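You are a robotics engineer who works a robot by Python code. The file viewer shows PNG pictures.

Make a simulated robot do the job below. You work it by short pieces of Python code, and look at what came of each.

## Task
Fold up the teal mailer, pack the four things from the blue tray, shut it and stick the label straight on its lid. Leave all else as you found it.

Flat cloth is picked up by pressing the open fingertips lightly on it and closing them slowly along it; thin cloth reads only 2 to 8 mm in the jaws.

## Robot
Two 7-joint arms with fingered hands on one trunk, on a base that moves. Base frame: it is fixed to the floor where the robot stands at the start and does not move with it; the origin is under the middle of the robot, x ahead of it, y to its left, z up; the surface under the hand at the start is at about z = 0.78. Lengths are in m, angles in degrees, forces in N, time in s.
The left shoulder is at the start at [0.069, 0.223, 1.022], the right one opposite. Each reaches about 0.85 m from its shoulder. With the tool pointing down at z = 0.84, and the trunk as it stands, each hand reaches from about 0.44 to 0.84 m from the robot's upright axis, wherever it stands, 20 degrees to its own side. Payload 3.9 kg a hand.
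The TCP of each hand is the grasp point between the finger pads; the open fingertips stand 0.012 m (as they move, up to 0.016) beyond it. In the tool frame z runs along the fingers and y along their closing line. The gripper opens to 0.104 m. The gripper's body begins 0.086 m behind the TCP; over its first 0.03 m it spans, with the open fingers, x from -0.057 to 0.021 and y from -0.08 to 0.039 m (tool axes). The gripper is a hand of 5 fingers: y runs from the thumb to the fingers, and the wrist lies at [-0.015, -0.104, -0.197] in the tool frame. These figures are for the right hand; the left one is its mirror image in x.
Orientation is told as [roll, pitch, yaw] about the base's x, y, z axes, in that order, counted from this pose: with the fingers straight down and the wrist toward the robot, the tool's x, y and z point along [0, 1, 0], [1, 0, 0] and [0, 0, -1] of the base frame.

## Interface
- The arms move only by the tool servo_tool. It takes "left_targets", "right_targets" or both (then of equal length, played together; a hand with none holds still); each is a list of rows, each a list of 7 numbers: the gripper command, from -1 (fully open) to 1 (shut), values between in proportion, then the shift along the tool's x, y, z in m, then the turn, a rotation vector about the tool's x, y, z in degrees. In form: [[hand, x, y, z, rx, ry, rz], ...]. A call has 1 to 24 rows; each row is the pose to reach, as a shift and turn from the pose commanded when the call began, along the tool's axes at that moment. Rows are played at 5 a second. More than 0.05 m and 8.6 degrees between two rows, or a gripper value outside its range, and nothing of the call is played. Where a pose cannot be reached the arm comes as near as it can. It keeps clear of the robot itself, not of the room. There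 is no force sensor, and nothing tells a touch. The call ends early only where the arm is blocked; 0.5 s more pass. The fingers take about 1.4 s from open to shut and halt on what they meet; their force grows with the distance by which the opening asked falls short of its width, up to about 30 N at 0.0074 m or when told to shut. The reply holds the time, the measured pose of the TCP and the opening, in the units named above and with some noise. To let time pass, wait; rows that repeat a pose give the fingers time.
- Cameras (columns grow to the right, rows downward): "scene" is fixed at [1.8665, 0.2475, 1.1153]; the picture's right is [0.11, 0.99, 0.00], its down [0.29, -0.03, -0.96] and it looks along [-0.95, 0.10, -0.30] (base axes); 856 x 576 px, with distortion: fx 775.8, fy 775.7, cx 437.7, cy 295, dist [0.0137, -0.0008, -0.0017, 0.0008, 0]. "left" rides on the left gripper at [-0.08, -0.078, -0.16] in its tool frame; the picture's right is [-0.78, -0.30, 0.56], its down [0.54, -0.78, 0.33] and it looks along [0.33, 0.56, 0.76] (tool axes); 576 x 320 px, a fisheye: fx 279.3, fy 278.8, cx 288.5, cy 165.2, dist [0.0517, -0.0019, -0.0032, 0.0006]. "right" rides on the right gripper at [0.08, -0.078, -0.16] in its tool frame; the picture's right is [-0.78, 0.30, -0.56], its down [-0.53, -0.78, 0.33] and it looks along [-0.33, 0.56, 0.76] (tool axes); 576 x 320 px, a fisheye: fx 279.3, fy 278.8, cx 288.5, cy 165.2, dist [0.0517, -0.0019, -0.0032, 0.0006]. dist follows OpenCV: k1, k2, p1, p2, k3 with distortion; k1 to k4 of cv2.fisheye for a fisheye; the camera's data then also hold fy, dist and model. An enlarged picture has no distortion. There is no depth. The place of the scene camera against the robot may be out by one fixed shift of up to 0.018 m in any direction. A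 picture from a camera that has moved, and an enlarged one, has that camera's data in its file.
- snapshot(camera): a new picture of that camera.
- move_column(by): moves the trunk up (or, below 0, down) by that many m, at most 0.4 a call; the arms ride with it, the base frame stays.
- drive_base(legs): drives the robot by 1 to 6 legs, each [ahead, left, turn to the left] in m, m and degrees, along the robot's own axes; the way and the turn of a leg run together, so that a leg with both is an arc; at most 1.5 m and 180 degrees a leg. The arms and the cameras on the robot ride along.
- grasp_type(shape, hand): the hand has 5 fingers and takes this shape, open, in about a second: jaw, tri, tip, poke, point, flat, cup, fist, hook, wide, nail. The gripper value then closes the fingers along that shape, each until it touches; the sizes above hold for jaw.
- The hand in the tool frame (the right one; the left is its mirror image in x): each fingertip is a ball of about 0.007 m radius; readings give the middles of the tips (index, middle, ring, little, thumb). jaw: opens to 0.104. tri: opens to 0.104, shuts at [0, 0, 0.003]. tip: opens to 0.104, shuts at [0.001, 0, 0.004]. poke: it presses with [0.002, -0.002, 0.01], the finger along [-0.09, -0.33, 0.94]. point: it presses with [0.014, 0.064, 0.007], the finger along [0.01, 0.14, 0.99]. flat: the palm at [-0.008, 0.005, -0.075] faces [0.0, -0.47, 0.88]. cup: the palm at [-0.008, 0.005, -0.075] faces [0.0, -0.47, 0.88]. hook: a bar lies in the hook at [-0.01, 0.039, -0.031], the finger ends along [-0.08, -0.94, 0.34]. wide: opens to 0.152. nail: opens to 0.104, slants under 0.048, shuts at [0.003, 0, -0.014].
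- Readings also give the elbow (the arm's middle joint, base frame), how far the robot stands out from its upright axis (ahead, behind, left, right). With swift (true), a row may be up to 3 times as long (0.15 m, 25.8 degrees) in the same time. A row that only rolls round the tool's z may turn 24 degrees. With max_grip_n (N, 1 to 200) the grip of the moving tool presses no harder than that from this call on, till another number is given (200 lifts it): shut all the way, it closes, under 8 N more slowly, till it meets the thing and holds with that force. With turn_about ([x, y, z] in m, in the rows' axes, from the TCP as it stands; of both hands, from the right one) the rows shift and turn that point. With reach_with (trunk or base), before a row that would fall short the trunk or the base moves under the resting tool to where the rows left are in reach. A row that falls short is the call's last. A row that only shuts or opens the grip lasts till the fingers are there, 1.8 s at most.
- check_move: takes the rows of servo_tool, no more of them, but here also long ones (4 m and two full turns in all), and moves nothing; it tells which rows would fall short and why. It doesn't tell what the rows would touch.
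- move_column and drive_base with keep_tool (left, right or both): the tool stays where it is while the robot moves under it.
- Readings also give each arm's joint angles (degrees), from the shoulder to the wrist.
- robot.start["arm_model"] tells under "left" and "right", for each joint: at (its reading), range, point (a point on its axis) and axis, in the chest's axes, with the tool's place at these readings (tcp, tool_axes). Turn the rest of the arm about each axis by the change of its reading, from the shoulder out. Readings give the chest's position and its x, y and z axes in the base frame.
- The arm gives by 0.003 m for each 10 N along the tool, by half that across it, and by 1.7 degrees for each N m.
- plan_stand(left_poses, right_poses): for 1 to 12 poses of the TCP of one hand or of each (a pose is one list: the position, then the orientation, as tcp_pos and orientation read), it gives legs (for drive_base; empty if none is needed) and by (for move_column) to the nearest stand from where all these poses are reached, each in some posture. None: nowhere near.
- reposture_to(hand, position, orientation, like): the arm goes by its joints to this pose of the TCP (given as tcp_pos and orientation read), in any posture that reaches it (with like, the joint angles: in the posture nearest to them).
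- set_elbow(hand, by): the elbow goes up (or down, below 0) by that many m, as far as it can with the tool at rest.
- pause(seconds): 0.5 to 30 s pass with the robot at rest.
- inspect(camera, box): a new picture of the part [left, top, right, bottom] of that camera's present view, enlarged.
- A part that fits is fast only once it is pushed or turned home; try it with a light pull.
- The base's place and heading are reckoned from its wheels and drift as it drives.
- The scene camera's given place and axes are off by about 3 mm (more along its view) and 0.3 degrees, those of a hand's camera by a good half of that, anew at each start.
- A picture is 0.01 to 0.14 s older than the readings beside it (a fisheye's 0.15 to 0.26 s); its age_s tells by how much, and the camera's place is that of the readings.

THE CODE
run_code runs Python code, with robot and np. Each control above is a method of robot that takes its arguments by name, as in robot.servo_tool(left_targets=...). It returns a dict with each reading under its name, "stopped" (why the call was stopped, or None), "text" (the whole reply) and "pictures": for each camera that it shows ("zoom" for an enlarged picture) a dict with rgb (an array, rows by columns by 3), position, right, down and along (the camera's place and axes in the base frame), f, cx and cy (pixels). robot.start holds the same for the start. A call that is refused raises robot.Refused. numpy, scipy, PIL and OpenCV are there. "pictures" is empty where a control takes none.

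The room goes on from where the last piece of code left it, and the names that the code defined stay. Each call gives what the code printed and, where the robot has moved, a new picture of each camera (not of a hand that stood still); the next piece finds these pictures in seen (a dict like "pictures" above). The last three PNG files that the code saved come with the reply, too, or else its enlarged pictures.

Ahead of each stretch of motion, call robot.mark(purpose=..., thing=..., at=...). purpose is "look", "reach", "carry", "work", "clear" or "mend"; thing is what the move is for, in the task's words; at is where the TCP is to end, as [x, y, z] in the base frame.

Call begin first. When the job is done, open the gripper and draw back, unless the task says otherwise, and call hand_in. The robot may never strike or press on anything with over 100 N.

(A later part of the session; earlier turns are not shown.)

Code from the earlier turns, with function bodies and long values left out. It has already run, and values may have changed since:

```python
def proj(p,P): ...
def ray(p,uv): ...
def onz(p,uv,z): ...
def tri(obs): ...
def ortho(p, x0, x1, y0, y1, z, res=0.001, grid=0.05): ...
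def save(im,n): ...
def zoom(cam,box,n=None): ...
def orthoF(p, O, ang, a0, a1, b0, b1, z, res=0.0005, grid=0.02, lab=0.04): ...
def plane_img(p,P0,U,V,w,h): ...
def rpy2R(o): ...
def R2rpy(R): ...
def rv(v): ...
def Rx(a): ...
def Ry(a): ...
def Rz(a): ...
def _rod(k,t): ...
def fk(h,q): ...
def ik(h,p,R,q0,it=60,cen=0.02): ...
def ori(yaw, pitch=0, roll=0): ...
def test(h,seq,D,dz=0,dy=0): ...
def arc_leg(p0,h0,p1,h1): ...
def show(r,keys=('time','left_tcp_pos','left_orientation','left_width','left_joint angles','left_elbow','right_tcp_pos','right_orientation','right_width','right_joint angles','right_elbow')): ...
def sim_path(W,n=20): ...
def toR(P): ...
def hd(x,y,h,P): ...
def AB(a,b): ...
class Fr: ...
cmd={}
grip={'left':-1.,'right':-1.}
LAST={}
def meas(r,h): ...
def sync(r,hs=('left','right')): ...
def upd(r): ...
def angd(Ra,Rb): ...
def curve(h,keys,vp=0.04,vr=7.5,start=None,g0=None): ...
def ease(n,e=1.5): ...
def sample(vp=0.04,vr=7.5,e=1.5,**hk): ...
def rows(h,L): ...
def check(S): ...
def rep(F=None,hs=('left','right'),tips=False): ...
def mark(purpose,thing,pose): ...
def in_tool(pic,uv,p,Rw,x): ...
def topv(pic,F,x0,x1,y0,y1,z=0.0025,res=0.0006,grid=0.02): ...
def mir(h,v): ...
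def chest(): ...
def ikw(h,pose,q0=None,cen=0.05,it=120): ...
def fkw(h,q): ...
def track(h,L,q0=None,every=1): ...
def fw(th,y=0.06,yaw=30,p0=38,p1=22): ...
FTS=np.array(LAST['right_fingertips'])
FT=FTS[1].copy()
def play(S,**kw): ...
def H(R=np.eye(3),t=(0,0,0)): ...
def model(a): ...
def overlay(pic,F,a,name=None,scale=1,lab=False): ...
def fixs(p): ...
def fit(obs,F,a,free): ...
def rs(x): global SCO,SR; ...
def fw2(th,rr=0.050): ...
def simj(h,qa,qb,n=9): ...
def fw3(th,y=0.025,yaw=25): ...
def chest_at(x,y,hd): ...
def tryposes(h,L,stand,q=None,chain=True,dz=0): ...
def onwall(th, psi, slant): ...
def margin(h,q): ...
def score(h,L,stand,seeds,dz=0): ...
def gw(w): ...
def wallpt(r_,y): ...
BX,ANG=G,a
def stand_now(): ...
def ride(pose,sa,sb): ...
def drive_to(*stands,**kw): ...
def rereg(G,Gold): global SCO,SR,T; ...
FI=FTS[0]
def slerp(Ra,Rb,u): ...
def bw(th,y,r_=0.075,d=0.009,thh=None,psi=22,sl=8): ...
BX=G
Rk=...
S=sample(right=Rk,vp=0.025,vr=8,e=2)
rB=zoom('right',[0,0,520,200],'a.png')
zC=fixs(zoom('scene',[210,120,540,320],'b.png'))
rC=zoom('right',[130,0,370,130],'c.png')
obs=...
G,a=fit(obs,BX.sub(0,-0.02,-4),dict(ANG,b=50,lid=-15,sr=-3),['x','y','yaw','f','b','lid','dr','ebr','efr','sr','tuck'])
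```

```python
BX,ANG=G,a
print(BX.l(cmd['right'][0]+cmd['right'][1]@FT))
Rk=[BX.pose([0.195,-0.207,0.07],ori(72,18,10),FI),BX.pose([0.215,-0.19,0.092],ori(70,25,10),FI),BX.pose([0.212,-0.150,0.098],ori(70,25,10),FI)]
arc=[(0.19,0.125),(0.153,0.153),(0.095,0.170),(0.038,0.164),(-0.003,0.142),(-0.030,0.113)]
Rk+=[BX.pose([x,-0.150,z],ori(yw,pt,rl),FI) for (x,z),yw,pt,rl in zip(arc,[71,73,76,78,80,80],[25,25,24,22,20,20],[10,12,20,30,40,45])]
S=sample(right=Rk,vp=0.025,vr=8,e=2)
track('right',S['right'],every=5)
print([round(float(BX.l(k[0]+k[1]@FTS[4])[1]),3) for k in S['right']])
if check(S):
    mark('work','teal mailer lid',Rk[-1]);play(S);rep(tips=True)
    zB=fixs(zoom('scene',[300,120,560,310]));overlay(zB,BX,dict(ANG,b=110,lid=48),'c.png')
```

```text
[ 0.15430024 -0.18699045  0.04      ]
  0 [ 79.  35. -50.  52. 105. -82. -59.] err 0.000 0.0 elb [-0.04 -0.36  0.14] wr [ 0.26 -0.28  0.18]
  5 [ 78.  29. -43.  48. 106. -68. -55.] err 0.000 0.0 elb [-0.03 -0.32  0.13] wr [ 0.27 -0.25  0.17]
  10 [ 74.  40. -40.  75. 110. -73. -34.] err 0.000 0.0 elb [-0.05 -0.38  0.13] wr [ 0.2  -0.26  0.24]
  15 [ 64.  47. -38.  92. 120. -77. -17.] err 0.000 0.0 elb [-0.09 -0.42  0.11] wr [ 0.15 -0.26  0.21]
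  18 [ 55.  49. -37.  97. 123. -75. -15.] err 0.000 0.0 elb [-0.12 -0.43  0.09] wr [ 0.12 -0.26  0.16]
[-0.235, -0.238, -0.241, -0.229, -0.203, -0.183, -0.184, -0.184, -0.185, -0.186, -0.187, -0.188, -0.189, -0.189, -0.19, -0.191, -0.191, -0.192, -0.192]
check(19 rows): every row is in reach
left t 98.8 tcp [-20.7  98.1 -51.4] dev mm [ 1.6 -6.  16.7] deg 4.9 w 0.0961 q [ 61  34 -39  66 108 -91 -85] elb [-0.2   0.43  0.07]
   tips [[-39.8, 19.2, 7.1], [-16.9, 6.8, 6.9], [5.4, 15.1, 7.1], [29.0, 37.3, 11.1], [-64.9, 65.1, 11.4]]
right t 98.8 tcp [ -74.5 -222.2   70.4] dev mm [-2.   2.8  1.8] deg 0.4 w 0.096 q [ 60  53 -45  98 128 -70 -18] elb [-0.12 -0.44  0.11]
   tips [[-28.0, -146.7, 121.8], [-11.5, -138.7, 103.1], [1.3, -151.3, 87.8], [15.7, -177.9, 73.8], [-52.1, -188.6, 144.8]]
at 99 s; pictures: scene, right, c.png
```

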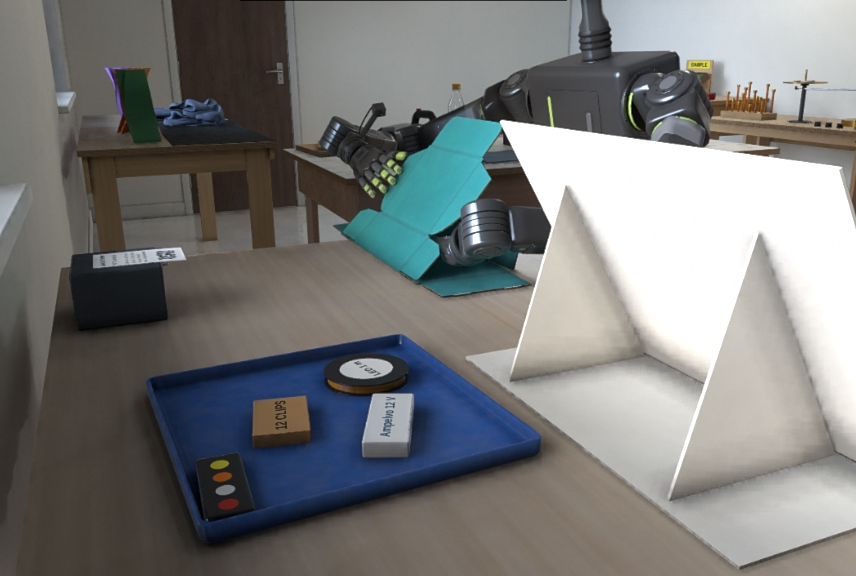

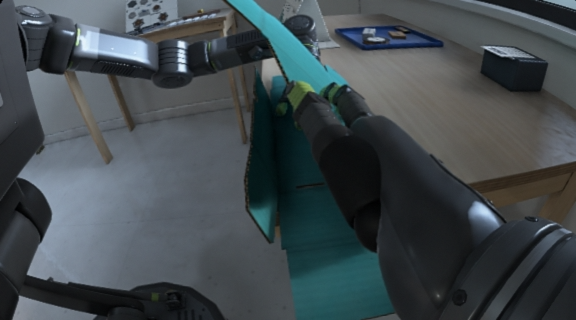

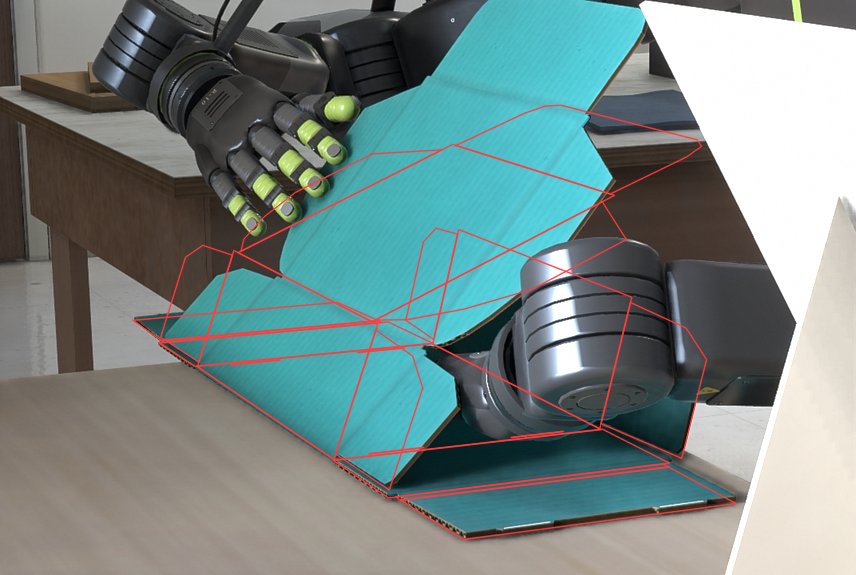

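```python
arc=[(0.0,0.138),(0.04,0.16),(0.095,0.168),(0.153,0.152),(0.19,0.125),(0.208,0.103)]
Rk=[BX.pose([x,-0.150,z],ori(yw,pt,rl),FI) for (x,z),yw,pt,rl in zip(arc,[80,78,76,73,71,70],[20,22,24,25,25,25],[40,30,20,12,10,8])]
Rk+=[BX.pose([0.195,-0.162,0.065],ori(73,22,3),FI),BX.pose([0.138,-0.165,0.032],ori(78,14,0),FI)]
S=sample(right=Rk,vp=0.024,vr=8,e=2)
if check(S):
    mark('reach','teal mailer back ear',Rk[-1]);play(S);rep(tips=True)
    zB=fixs(zoom('scene',[210,100,540,320]));overlay(zB,BX,ANG,'c.png')
    rB=zoom('right',[130,0,370,130]);overlay(rB,BX,ANG,'a.png',1.3)
```

```text
check(18 rows): every row is in reach
left t 103.0 tcp [-20.4  98.  -51.4] dev mm [ 1.9 -6.1 16.7] deg 5.1 w 0.0961 q [ 61  34 -39  66 108 -91 -85] elb [-0.2   0.43  0.07]
   tips [[-39.7, 19.2, 7.2], [-16.8, 6.8, 7.0], [5.5, 14.0, 8.1], [29.2, 37.2, 11.2], [-64.7, 65.2, 11.4]]
right t 103.0 tcp [ 133.3 -251.9   -7.3] dev mm [ 2.5 -0.3  3.6] deg 0.4 w 0.096 q [ 72  39 -50  66 103 -67 -57] elb [-0.05 -0.37  0.13]
   tips [[139.7, -164.6, 39.4], [162.7, -158.6, 38.5], [183.1, -172.2, 40.1], [200.9, -199.7, 45.8], [104.3, -201.4, 51.4]]
at 103 s; pictures: scene, right, c.png, a.png
```

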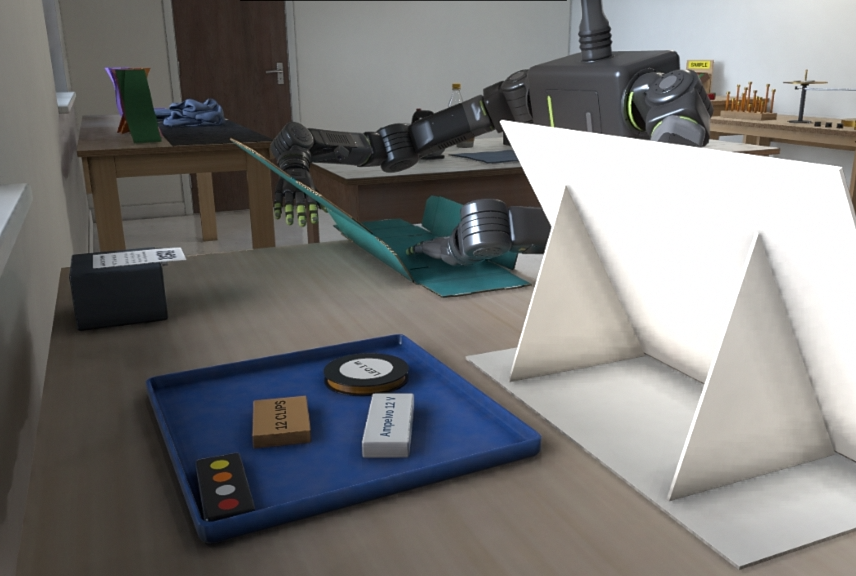

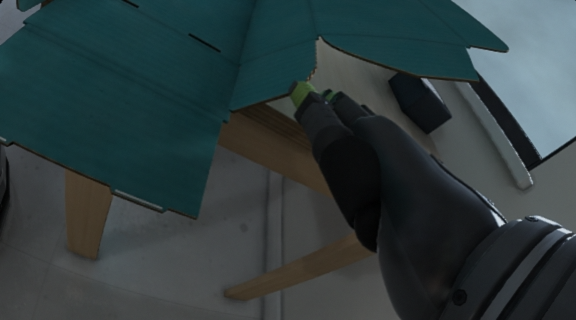

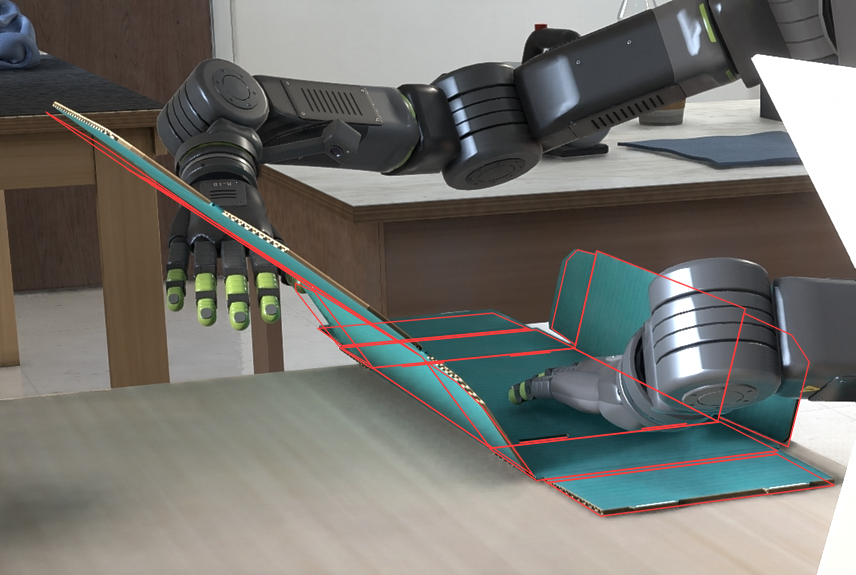

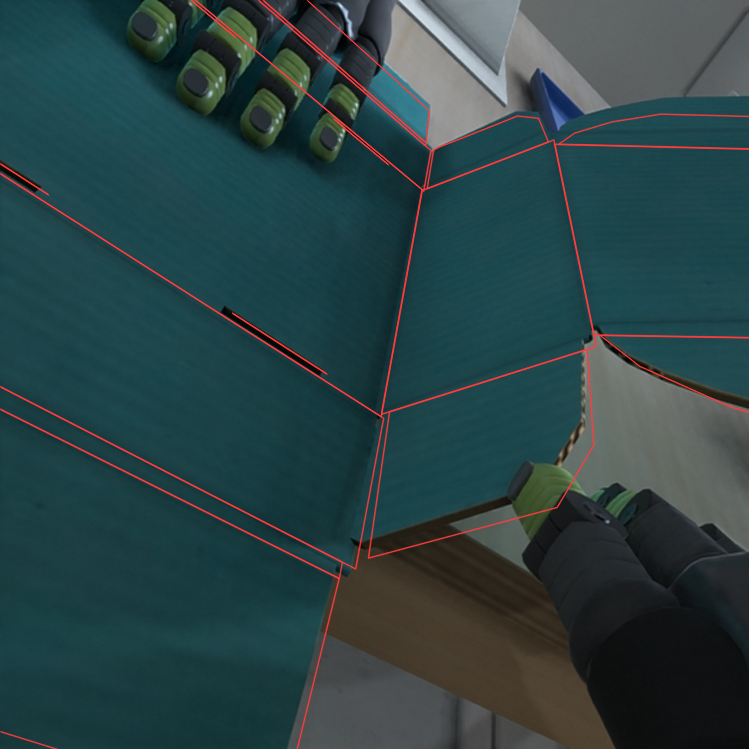

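```python
FTS2=np.array(LAST['right_fingertips']);print(FTS2.tolist())
def earpose(side,wall,e,th,R,rho,r_,ref,tips,d=0.009):
    sy=1 if side=='l' else -1; sx=1 if wall=='b' else -1
    t=np.radians(th);er=np.array([sx*np.cos(t),0,np.sin(t)]);n=np.array([-sx*np.sin(t),0,np.cos(t)]);o=np.array([0,sy,0.])
    E=np.radians(e);u=o*np.cos(E)+n*np.sin(E);out=o*np.sin(E)-n*np.cos(E)
    h0=np.array([sx*0.079,sy*0.117,0.00125])
    rel=(tips-tips[ref])@R.T
    p=h0+er*r_+u*rho
    ok=[i for i in range(4) if 0<rho+rel[i]@u<0.078]
    p=p+out*(d-min(rel[i]@out for i in ok))
    P=p+rel-h0
    info='e%d ref %s rho %s dist %s thumbR %.3f'%(e,p.round(3),(P@u*1000).round(),(P@out*1000).round(),np.hypot(P[4]@u,P[4]@out))
    return BX.pose(p,R,tips[ref]),info
Rk=[]
for e,th,yw,pt,rho,r_,ref in [(0,60,85,13,0.054,0.042,0),(8,72,87,12,0.056,0.038,0),(30,80,87,11,0.057,0.034,0),(55,82,82,10,0.058,0.028,0),(80,82,72,8,0.054,0.026,1),(105,82,60,6,0.056,0.025,1),(130,80,50,5,0.057,0.026,1),(155,78,42,5,0.057,0.028,1)]:
    k,info=earpose('r','b',e,th,ori(yw,pt),rho,r_,ref,FTS2);Rk.append(k);print(info)
S=sample(right=Rk,vp=0.016,vr=7,e=2)
track('right',S['right'],every=5)
if check(S):
    mark('work','teal mailer back ear',Rk[-1]);play(S);rep(tips=True)
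    zB=fixs(zoom('scene',[250,100,540,320]));overlay(zB,BX,dict(ANG,b=70,ebr=150),'c.png')
    rB=zoom('right',[170,0,410,170]);overlay(rB,BX,dict(ANG,b=70,ebr=150),'a.png',1.3)
```

```text
[[0.012, 0.0957, -0.0236], [-0.0092, 0.1058, -0.0202], [-0.032, 0.0974, -0.024], [-0.0551, 0.0763, -0.0354], [0.039, 0.0566, -0.0459]]
e0 ref [ 0.108 -0.171  0.033] rho [54. 45. 56. 81. 95.] dist [  9.  29.  47.  62. -24.] thumbR 0.098
e8 ref [ 0.092 -0.174  0.037] rho [ 56.  44.  51.  72. 101.] dist [  9.  29.  50.  72. -17.] thumbR 0.103
e30 ref [ 0.065 -0.171  0.038] rho [ 57.  38.  36.  47. 108.] dist [ 9. 23. 47. 76.  3.] thumbR 0.108
e55 ref [ 0.041 -0.158  0.035] rho [ 58.  35.  25.  25. 108.] dist [ 9. 16. 38. 69. 21.] thumbR 0.110
e80 ref [ 0.032 -0.136  0.034] rho [ 78.  54.  39.  30. 123.] dist [ 9. 10. 28. 59. 33.] thumbR 0.127
e105 ref [ 0.027 -0.111  0.034] rho [ 79.  56.  37.  22. 118.] dist [14.  9. 23. 51. 47.] thumbR 0.127
e130 ref [ 0.035 -0.087  0.035] rho [ 78.  57.  35.  13. 107.] dist [19.  9. 18. 41. 62.] thumbR 0.124
e155 ref [ 0.053 -0.069  0.035] rho [74. 57. 33.  5. 89.] dist [25.  9. 11. 27. 75.] thumbR 0.116
  0 [ 72.  39. -50.  67. 103. -69. -59.] err 0.000 0.0 elb [-0.05 -0.38  0.12] wr [ 0.22 -0.25  0.16]
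  5 [ 68.  47. -50.  86. 101. -69. -50.] err 0.000 0.0 elb [-0.08 -0.42  0.12] wr [ 0.16 -0.25  0.17]
  10 [ 64.  54. -54. 113.  80. -58. -11.] err 0.000 0.0 elb [-0.11 -0.45  0.13] wr [ 0.06 -0.2   0.18]
  15 [ 68.  41. -60. 122.  49. -73.  34.] err 0.000 0.0 elb [-0.07 -0.38  0.11] wr [-0.   -0.1   0.19]
  17 [ 69.  36. -62. 120.  44. -76.  40.] err 0.000 0.0 elb [-0.06 -0.36  0.1 ] wr [-0.01 -0.08  0.19]
check(18 rows): every row is in reach
left t 107.9 tcp [-20.7  98.4 -51.2] dev mm [ 1.6 -5.7 16.9] deg 5.1 w 0.0 q [ 61  34 -38  66 108 -91 -84] elb [-0.2   0.43  0.07]
   tips [[-39.9, 19.1, 7.1], [-16.9, 7.3, 7.4], [5.3, 14.5, 8.4], [29.0, 37.8, 11.5], [-64.9, 65.7, 11.7]]
right t 107.9 tcp [ -30.4 -129.7    5.9] dev mm [-0.5  1.9 -0.1] deg 0.4 w 0.096 q [ 69  36 -61 120  44 -76  39] elb [-0.06 -0.36  0.1 ]
   tips [[30.2, -58.2, 39.8], [53.0, -68.3, 32.0], [61.3, -89.6, 38.6], [60.5, -121.5, 48.1], [-18.9, -65.7, 57.7]]
at 108 s; pictures: scene, right, left, c.png, a.png
```

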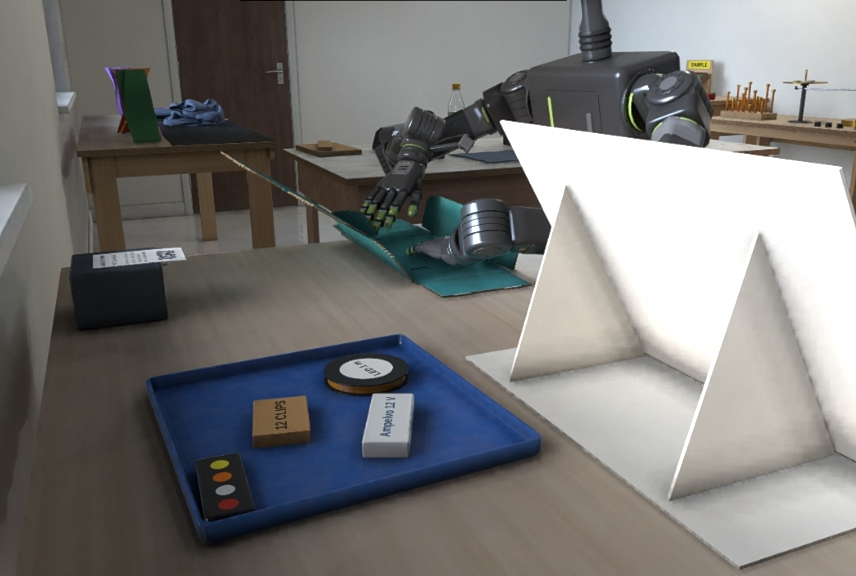

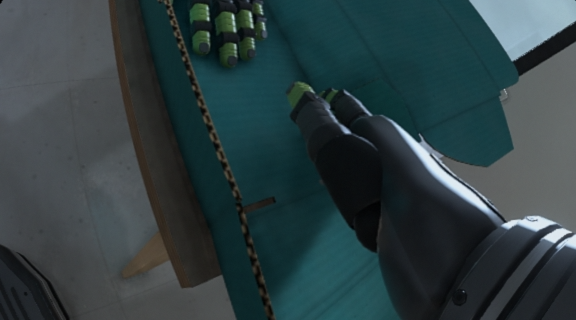

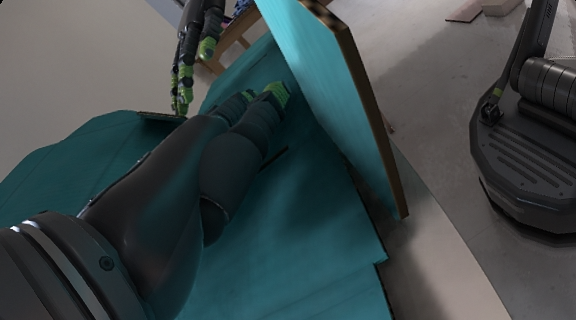

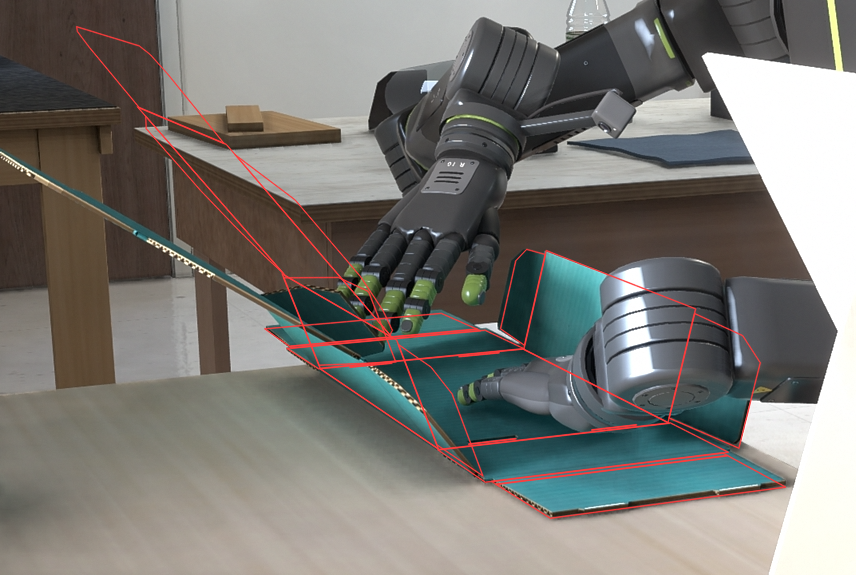

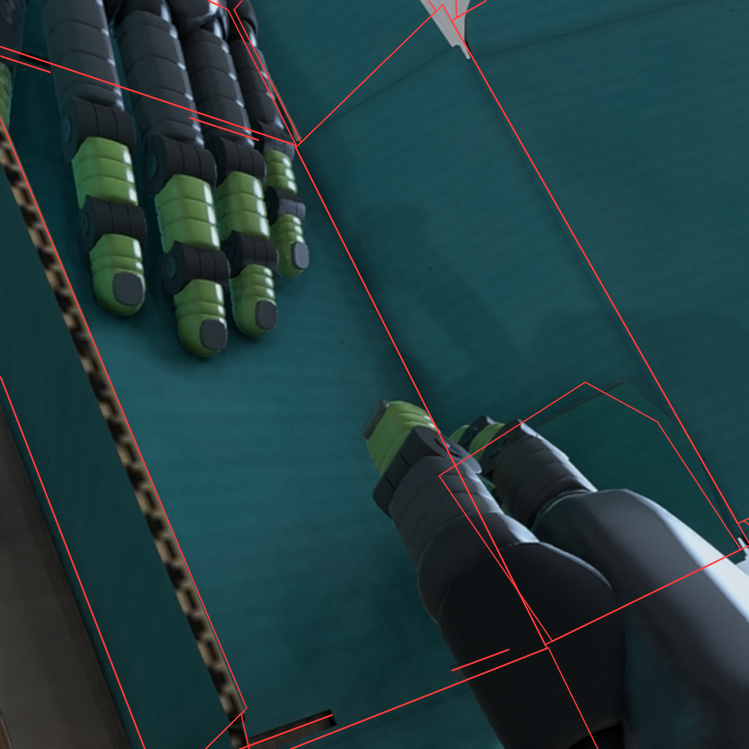

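```python
zC=fixs(zoom('scene',[320,185,430,270],'a.png'))
lC=zoom('left',[120,60,220,160],'b.png')
rC=zoom('right',[290,50,440,170],'c.png')
```

```text
at 108 s; pictures: a.png, b.png, c.png
```

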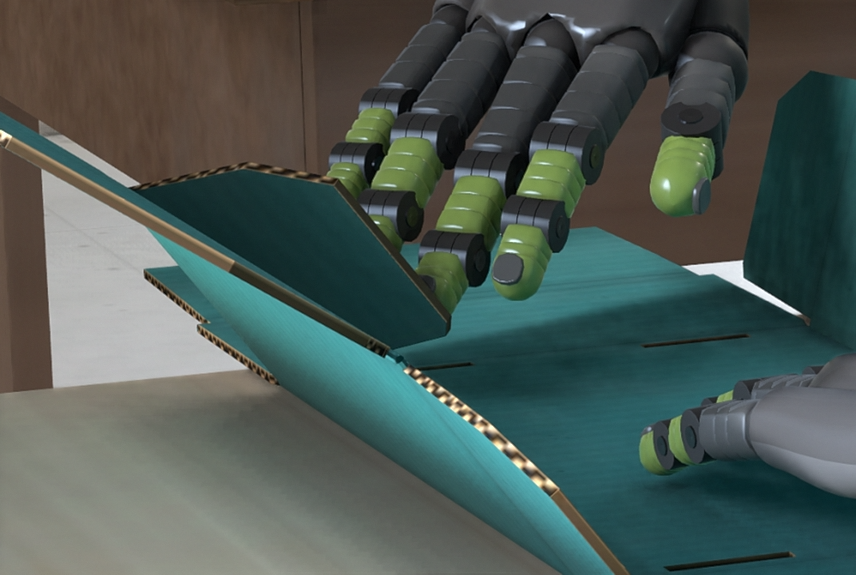

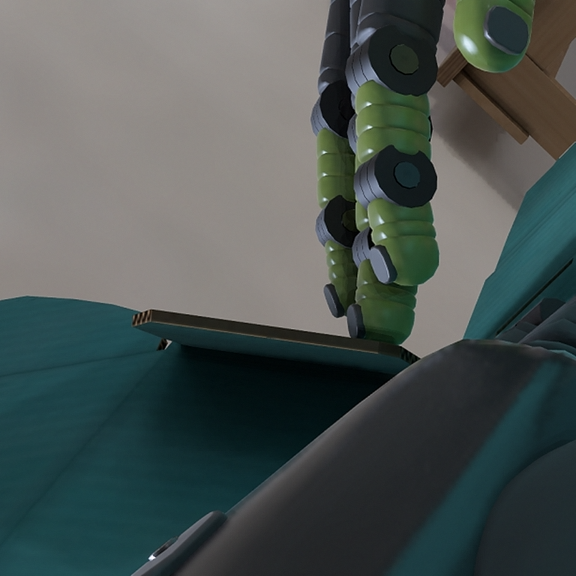

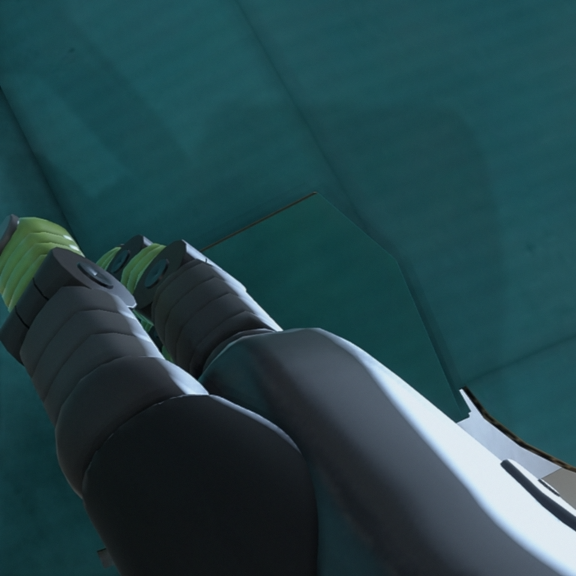

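```python
obs=[(zC,(335,182),'ebr',2),(zC,(246,165),'ebr',3),(zC,(450,325),'ebr',1),(zC,(392,352),'b',2),(rC,(316,193),'ebr',2),(rC,(396,257),'ebr',3),(rC,(464,392),'b',1),(zB,(138,233),'lid',2)]
G2,a2=fit(obs,BX,dict(ANG,b=46,ebr=135,lid=-15),['b','ebr','lid'])
```

```text
fit {'b': 5.8, 'ebr': 14.6, 'lid': -3.6} -> {'b': 51.8, 'ebr': 149.6, 'lid': -18.6} T [0.1013 0.1477] 0.7 res [-1.  -0.9  0.6 -1.   1.5  0.4  1.2  2.2 -0.6 -0.3 -2.8 -1.9 -0.5  4.7
  0.   0. ]
at 108 s; pictures: none, as the robot has not moved
```

```python
Rk=[]
for e,th,yw,pt,rho,r_,ref in [(130,66,50,6,0.057,0.022,1),(100,62,60,8,0.056,0.022,1),(68,60,70,12,0.06,0.026,1)]:
    k,info=earpose('r','b',e,th,ori(yw,pt),rho,r_,ref,FTS2);Rk.append(k)
Rk+=[BX.pose([0.085,-0.195,0.055],ori(72,18,4),FI),BX.pose([0.17,-0.203,0.07],ori(72,22,8),FI),BX.pose([0.215,-0.19,0.088],ori(70,25,10),FI),BX.pose([0.212,-0.150,0.092],ori(70,25,10),FI)]
S=sample(right=Rk,vp=0.03,vr=8,e=2)
if check(S):
    mark('reach','teal mailer lid',Rk[-1]);play(S);rep(hs=['right'],tips=True)
    zB=fixs(zoom('scene',[210,100,540,320]));overlay(zB,BX,dict(ANG,ebr=80),'c.png')
    rB=zoom('right',[60,0,400,200]);overlay(rB,BX,dict(ANG,ebr=80),'a.png',1.5)
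```

```text
check(14 rows): every row is in reach
right t 112.0 tcp [ 187.6 -221.2   33.1] dev mm [1.2 0.9 0.7] deg 0.1 w 0.096 q [ 79  30 -48  48 111 -66 -56] elb [-0.02 -0.33  0.14]
   tips [[213.0, -149.4, 97.5], [237.4, -145.7, 92.2], [254.4, -162.3, 89.3], [267.8, -192.7, 86.7], [172.6, -182.6, 105.2]]
at 112 s; pictures: scene, right, left, c.png, a.png
```

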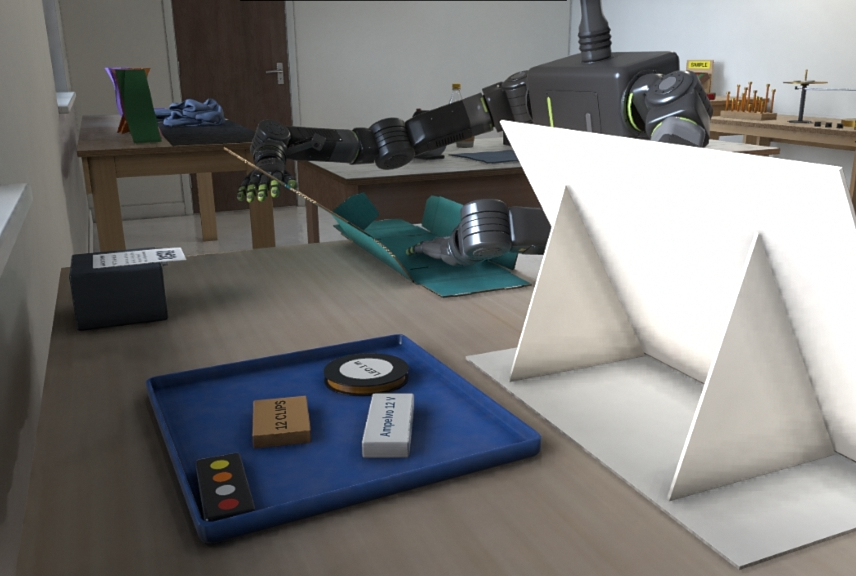

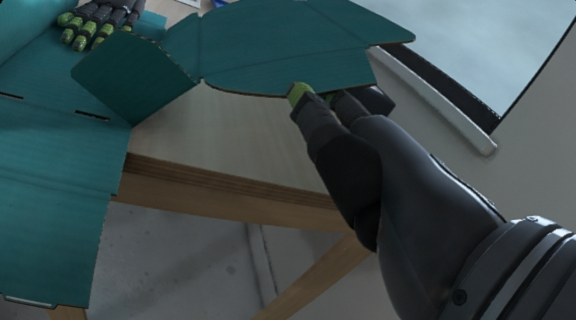

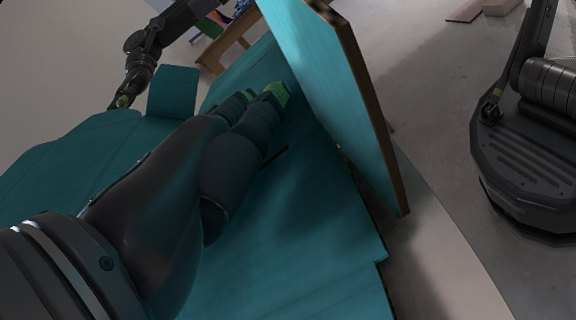

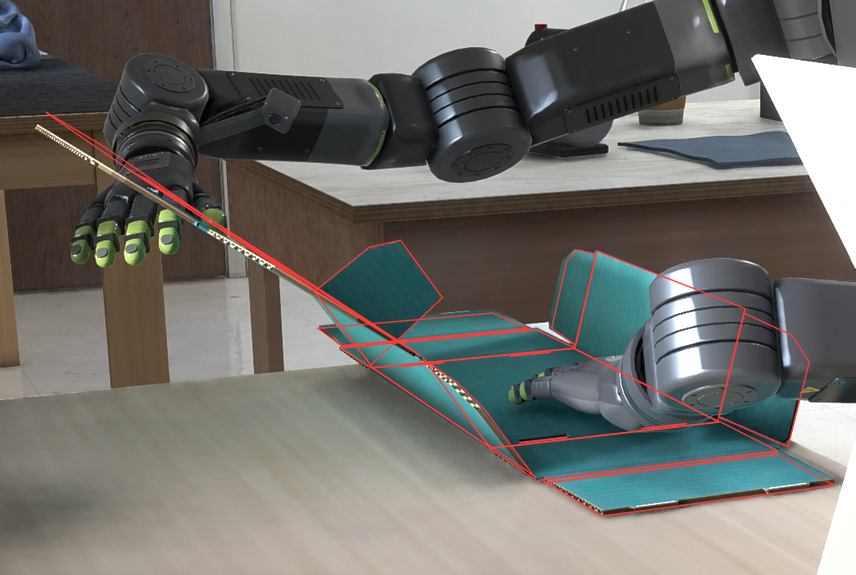

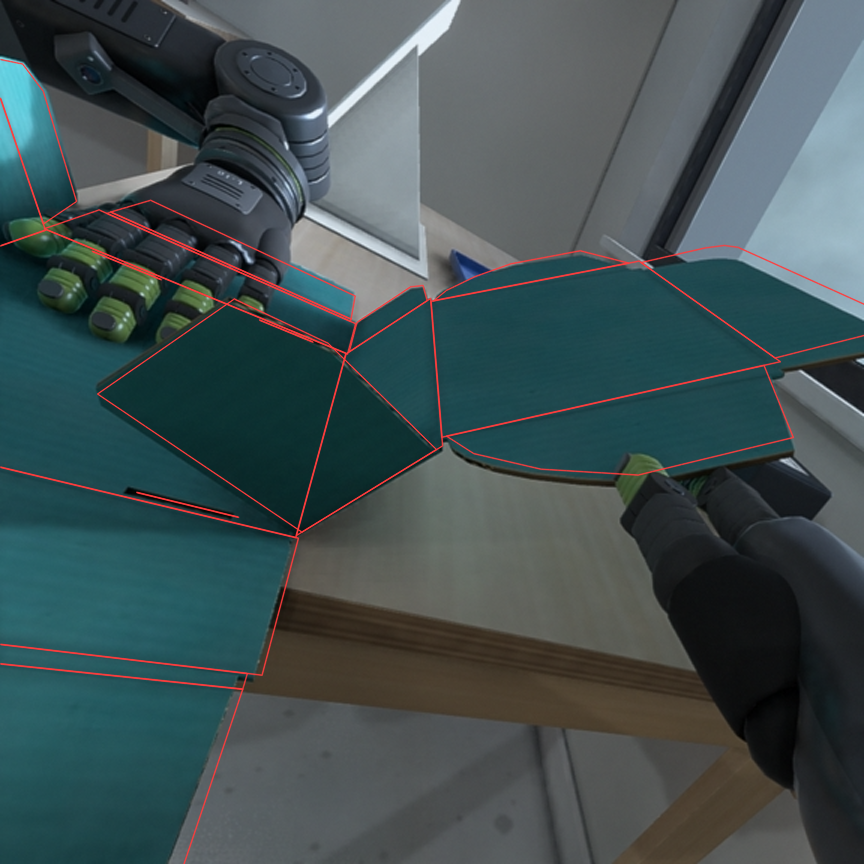

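```python
ANG.update(ebr=80,lid=-20)
FI2=FTS2[0]
def lidpt(al,rl=0.095,y=-0.153,h2=(0.077,0.076)):
    t=np.radians(al);return [h2[0]+rl*np.cos(t)+0.009*np.sin(t),y,h2[1]+rl*np.sin(t)-0.009*np.cos(t)]
pts=[[0.195,-0.154,0.122],[0.158,-0.153,0.15],lidpt(78),lidpt(100),lidpt(120),lidpt(138),lidpt(154)]
Rk=[BX.pose(p,ori(yw,pt,rl),FI2) for p,yw,pt,rl in zip(pts,[74,76,78,79,80,80,80],[25,25,24,23,22,20,20],[10,12,18,24,30,35,38])]
S=sample(right=Rk,vp=0.022,vr=8,e=2)
if check(S):
    mark('work','teal mailer lid',Rk[-1]);play(S);rep(tips=True)
    zB=fixs(zoom('scene',[300,100,560,310]));overlay(zB,BX,dict(ANG,b=93,lid=55),'c.png')
```

```text
check(14 rows): every row is in reach
left t 115.2 tcp [-20.5  98.2 -51.1] dev mm [ 1.8 -6.  17. ] deg 5.1 w 0.0962 q [ 61  34 -38  66 108 -91 -85] elb [-0.2   0.43  0.07]
   tips [[-39.1, 19.5, 7.8], [-16.3, 6.9, 6.0], [5.5, 14.2, 8.5], [29.2, 37.5, 11.6], [-64.8, 65.2, 11.6]]
right t 115.2 tcp [ -41.4 -230.5   76.1] dev mm [ 1.2 -1.1  1. ] deg 0.7 w 0.0 q [ 64  52 -46  94 126 -72 -22] elb [-0.11 -0.44  0.13]
   tips [[-2.9, -154.6, 129.2], [19.2, -146.2, 115.1], [33.2, -158.9, 101.1], [48.1, -186.5, 88.9], [-26.8, -196.3, 150.5]]
at 115 s; pictures: scene, right, c.png
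```

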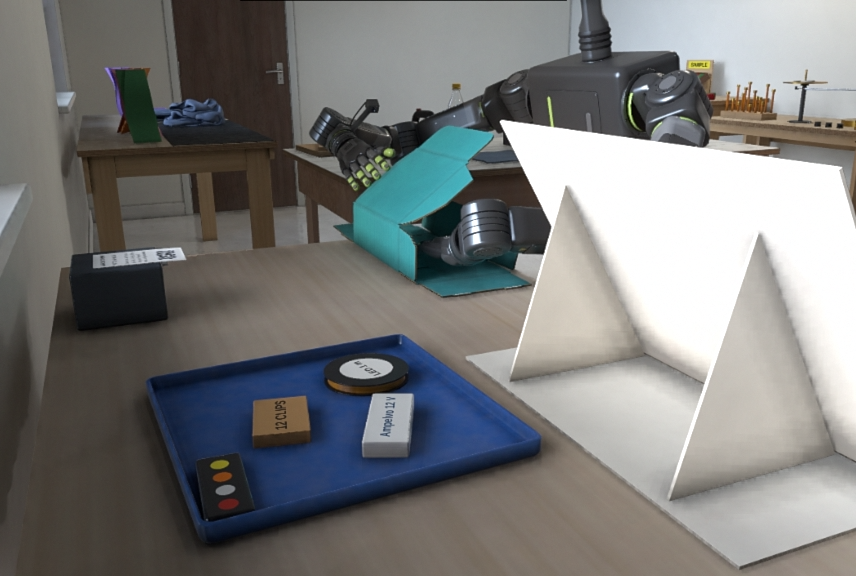

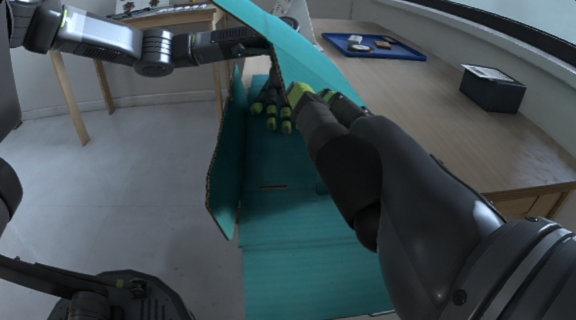

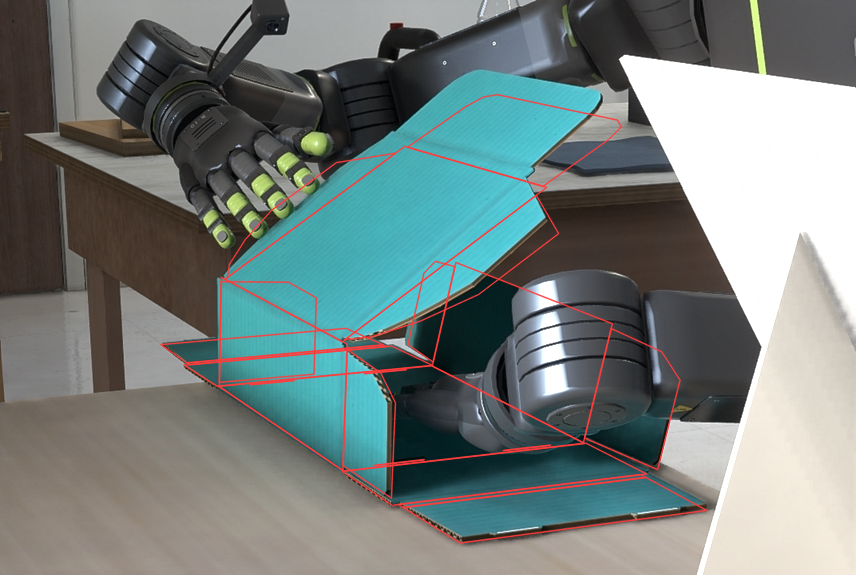

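```python
pts=[lidpt(158),lidpt(135),lidpt(112),lidpt(92,h2=(0.085,0.076)),lidpt(78,h2=(0.1,0.073)),lidpt(66,h2=(0.108,0.07))]
Rk=[BX.pose(p,ori(yw,pt,rl),FI2) for p,yw,pt,rl in zip(pts,[80,80,79,78,76,75],[20,20,22,23,24,25],[38,35,28,20,14,10])]
S=sample(right=Rk,vp=0.018,vr=8,e=2)
if check(S):
    mark('clear','teal mailer lid',Rk[-1]);play(S);rep(hs=['right'],tips=True)
    zB=fixs(zoom('scene',[240,50,560,310]));overlay(zB,BX,dict(ANG,b=70,lid=20),'c.png')
```

```text
check(13 rows): every row is in reach
right t 118.4 tcp [ 134.8 -226.8   89.9] dev mm [-1.2  0.6 -0.2] deg 0.1 w 0.096 q [ 78  38 -47  66 112 -69 -47] elb [-0.04 -0.37  0.15]
   tips [[153.4, -152.6, 153.8], [178.3, -147.8, 149.3], [194.8, -162.1, 142.5], [212.1, -191.3, 143.6], [116.3, -189.8, 162.0]]
at 118 s; pictures: scene, right, left, c.png
```

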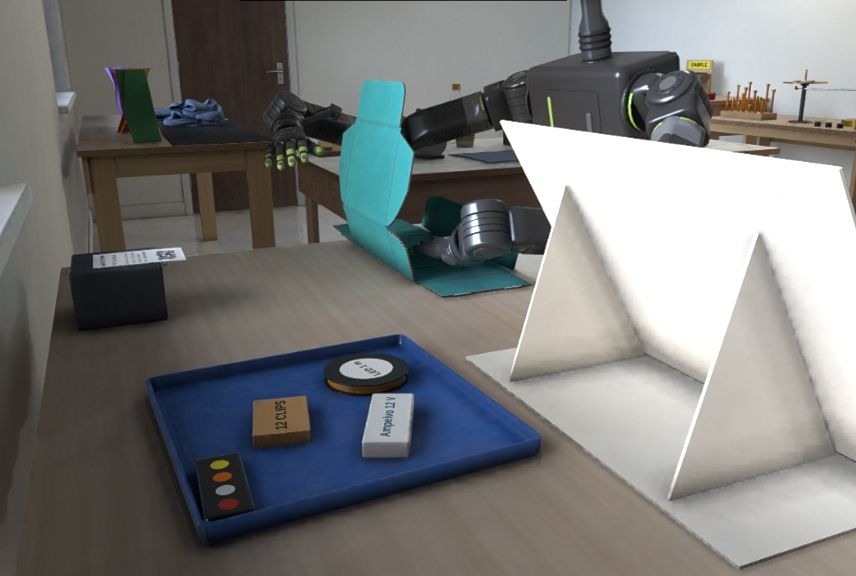

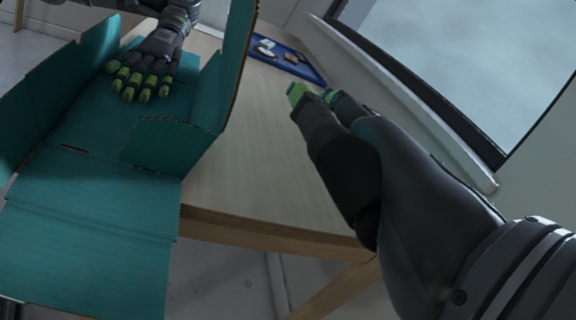

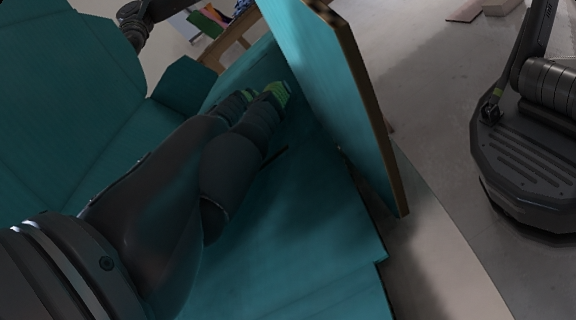

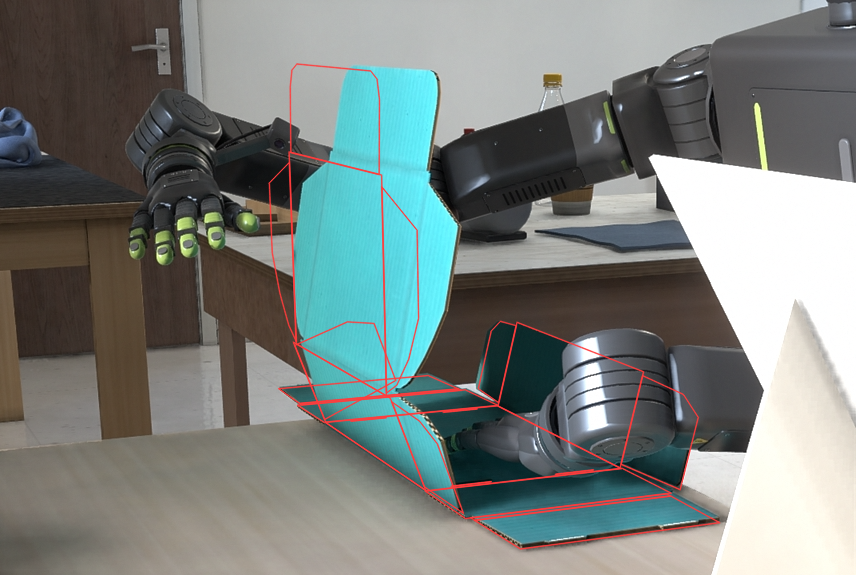

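```python
rB=zoom('right',[0,0,320,320],'a.png')
obs=[(zB,(430,172),'lid',2),(zB,(329,161),'lid',1),(zB,(461,223),'dl',4),(zB,(397,392),'b',2),(zB,(305,181),'dr',4),(zB,(435,72),'tuck',5)]
G2,a2=fit(obs,BX,dict(ANG,b=74,lid=25),['b','lid','dr','tuck'])
overlay(rB,BX,a2,'b.png',1.6);print((model(a2)['dr']*1000).round());print((model(a2)['ebr']*1000).round())
```

```text
fit {'b': 1.4, 'lid': 0.2, 'dr': 1.3, 'tuck': -4.6} -> {'b': 75.4, 'lid': 25.2, 'dr': 2.9, 'tuck': -3.0} T [0.1013 0.1477] 0.7 res [-0.4  1.   1.9 -7.8 -1.4  2.9  1.3  1.3 -0.1  0.6 -0.5  4.7]
[[  98. -109.   76.]
 [  95. -131.   85.]
 [  89. -156.  108.]
 [  82. -176.  138.]
 [  72. -176.  195.]
 [  71. -109.  217.]]
[[  80. -117.    4.]
 [   9. -130.   23.]
 [  22. -130.   75.]
 [  47. -126.   81.]
 [  97. -117.   71.]]
at 118 s; pictures: a.png, b.png
```

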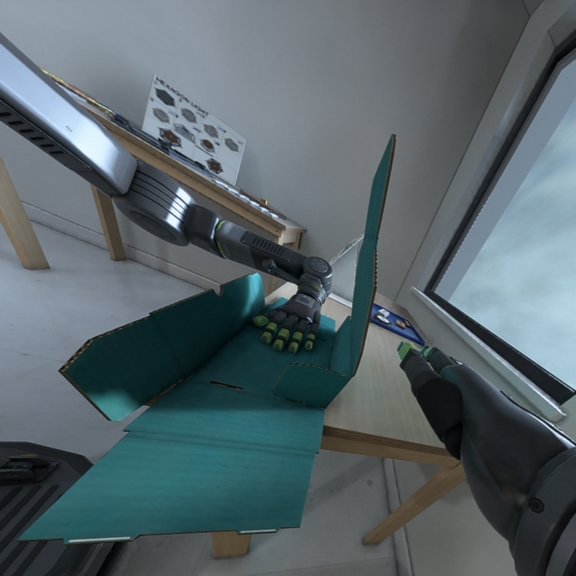

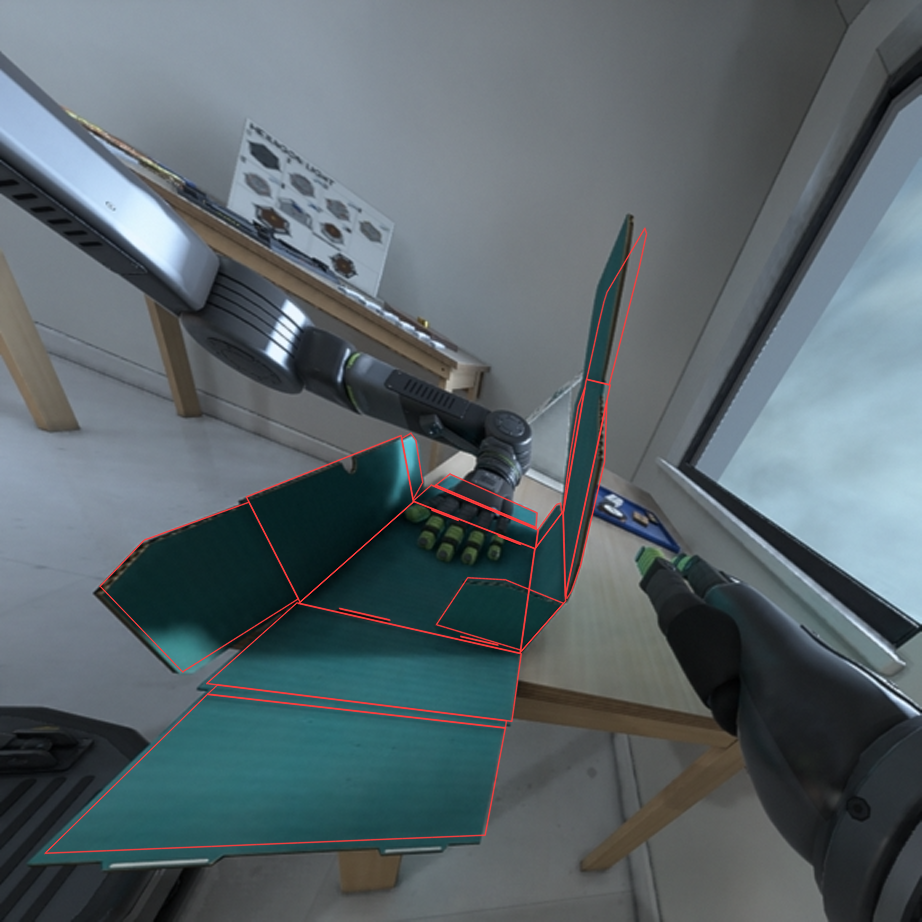

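```python
ANG.update(b=75.4,lid=25.2,dr=2,tuck=0)
Rk=[BX.pose([0.13,-0.215,0.135],ori(76,20,5),FTS2[1]),BX.pose([0.0,-0.235,0.08],ori(74,14),FTS2[1]),BX.pose([-0.115,-0.222,0.05],ori(66,12),FTS2[1]),BX.pose([-0.135,-0.16,0.038],ori(62,10),FTS2[1])]
S=sample(right=Rk,vp=0.04,vr=8,e=2)
E=[]
for e,th,yw,pt,rho,r_,ref in [(-9,78,62,10,0.054,0.034,2),(5,88,63,9,0.054,0.032,2),(30,90,66,6,0.055,0.03,2),(55,88,73,2,0.05,0.028,1),(80,85,82,-4,0.054,0.025,1),(105,80,91,-10,0.057,0.024,1),(130,76,98,-14,0.05,0.026,0),(155,72,103,-15,0.054,0.028,0)]:
    k,info=earpose('r','f',e,th,ori(yw,pt),rho,r_,ref,FTS2);E.append(k);print(info)
def cat(*parts):
    sv=dict(cmd);sg=dict(grip);out={}
    for kw in parts:
        S=sample(**kw);n=len(next(iter(S.values())));m=len(next(iter(out.values()))) if out else 0
        for h in S:
            if h not in out: out[h]=[(*sv[h],sg[h])]*m
            out[h]=out[h]+S[h];cmd[h]=S[h][-1][:2];grip[h]=S[h][-1][2]
        for h in out:
            if h not in S: out[h]=out[h]+[out[h][-1]]*n
    cmd.update(sv);grip.update(sg);return out
S=cat(dict(right=Rk,vp=0.04,vr=8,e=2),dict(right=E,vp=0.016,vr=7,e=1.5))
track('right',S['right'],every=5)
for k in S['right'][:13]: print((BX.l(k[0]+FTS2@k[1].T)[[1,3,4]]*1000).round().tolist())
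check(S)
```

```text
e-9 ref [-0.103 -0.169  0.031] rho [41. 38. 54. 83. 72.] dist [50. 28.  9. -7. 86.] thumbR 0.112
e5 ref [-0.084 -0.172  0.033] rho [32. 34. 54. 85. 54.] dist [47. 24.  9.  1. 92.] thumbR 0.106
e30 ref [-0.059 -0.169  0.031] rho [20. 31. 55. 87. 23.] dist [36. 15.  9. 13. 85.] thumbR 0.088
e55 ref [-0.044 -0.153  0.03 ] rho [ 33.  50.  74. 103.  20.] dist [25.  9. 10. 23. 71.] thumbR 0.074
e80 ref [-0.03  -0.135  0.031] rho [ 34.  54.  77. 102.  10.] dist [19.  9. 16. 36. 57.] thumbR 0.058
e105 ref [-0.027 -0.111  0.035] rho [35. 57. 78. 98.  6.] dist [13.  9. 22. 46. 42.] thumbR 0.042
e130 ref [-0.043 -0.092  0.037] rho [ 50.  71.  87. 100.  16.] dist [ 9. 11. 30. 59. 28.] thumbR 0.032
e155 ref [-0.058 -0.072  0.037] rho [54. 73. 82. 84. 17.] dist [ 9. 18. 41. 73. 17.] thumbR 0.024
  0 [ 78.  40. -46.  66. 112. -71. -48.] err 0.000 0.0 elb [-0.05 -0.38  0.15] wr [ 0.23 -0.27  0.22]
  5 [ 57.  68. -41. 105. 111. -59. -43.] err 0.000 0.0 elb [-0.17 -0.5   0.16] wr [ 0.08 -0.33  0.21]
  10 [ 39.  90. -46. 142.  83. -31.  -8.] err 0.015 2.2 elb [-0.25 -0.54  0.24] wr [-0.1  -0.29  0.17]
  11 [ 43.  79. -48. 142.  72. -41.   4.] err 0.029 3.9 elb [-0.22 -0.53  0.18] wr [-0.09 -0.25  0.17]
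  12 [ 47.  74. -51. 142.  67. -45.  10.] err 0.033 4.3 elb [-0.2  -0.52  0.16] wr [-0.09 -0.23  0.17]
  13 [ 49.  72. -53. 142.  64. -46.  12.] err 0.029 3.7 elb [-0.19 -0.51  0.16] wr [-0.09 -0.23  0.16]
  14 [ 50.  71. -55. 142.  60. -47.  15.] err 0.019 2.4 elb [-0.19 -0.51  0.15] wr [-0.09 -0.22  0.16]
  15 [ 52.  71. -54. 142.  62. -49.  14.] err 0.008 1.0 elb [-0.18 -0.51  0.16] wr [-0.09 -0.22  0.17]
  20 [ 66.  61. -55. 123.  84. -64. -11.] err 0.000 0.0 elb [-0.13 -0.47  0.15] wr [ 0.01 -0.21  0.2 ]
  25 [ 83.  39. -63. 100.  90. -85. -29.] err 0.000 0.0 elb [-0.04 -0.37  0.17] wr [ 0.1  -0.11  0.25]
  28 [ 88.  31. -68.  95.  91. -87. -33.] err 0.000 0.0 elb [-0.02 -0.33  0.18] wr [ 0.11 -0.06  0.26]
[[172.0, -162.0, 149.0], [208.0, -206.0, 144.0], [113.0, -203.0, 160.0]]
[[157.0, -190.0, 144.0], [193.0, -234.0, 141.0], [97.0, -232.0, 155.0]]
[[133.0, -214.0, 136.0], [170.0, -257.0, 136.0], [74.0, -256.0, 148.0]]
[[105.0, -224.0, 125.0], [141.0, -267.0, 127.0], [45.0, -265.0, 137.0]]
[[69.0, -231.0, 109.0], [105.0, -274.0, 113.0], [9.0, -271.0, 121.0]]
[[30.0, -235.0, 92.0], [66.0, -278.0, 98.0], [-30.0, -274.0, 104.0]]
[[-6.0, -235.0, 78.0], [29.0, -279.0, 86.0], [-68.0, -273.0, 91.0]]
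[[-43.0, -234.0, 68.0], [-10.0, -279.0, 76.0], [-106.0, -269.0, 82.0]]
[[-81.0, -230.0, 59.0], [-49.0, -276.0, 68.0], [-145.0, -263.0, 74.0]]
[[-110.0, -224.0, 52.0], [-80.0, -272.0, 61.0], [-175.0, -254.0, 67.0]]
[[-126.0, -207.0, 45.0], [-98.0, -255.0, 54.0], [-192.0, -234.0, 61.0]]
[[-133.0, -175.0, 40.0], [-107.0, -225.0, 50.0], [-200.0, -200.0, 56.0]]
[[-135.0, -160.0, 38.0], [-109.0, -210.0, 48.0], [-202.0, -184.0, 55.0]]
check(29 rows): right hand would fall short: row 9, 10, 11, 12, 13 (row 9: joint 4 at its end (1 is at the shoulder); short by 0.014 m and 1.0 degrees; another posture of the arm reaches the last pose; with reach_with the robot looks for a place from which the rows are in reach)
at 118 s; pictures: scene
```

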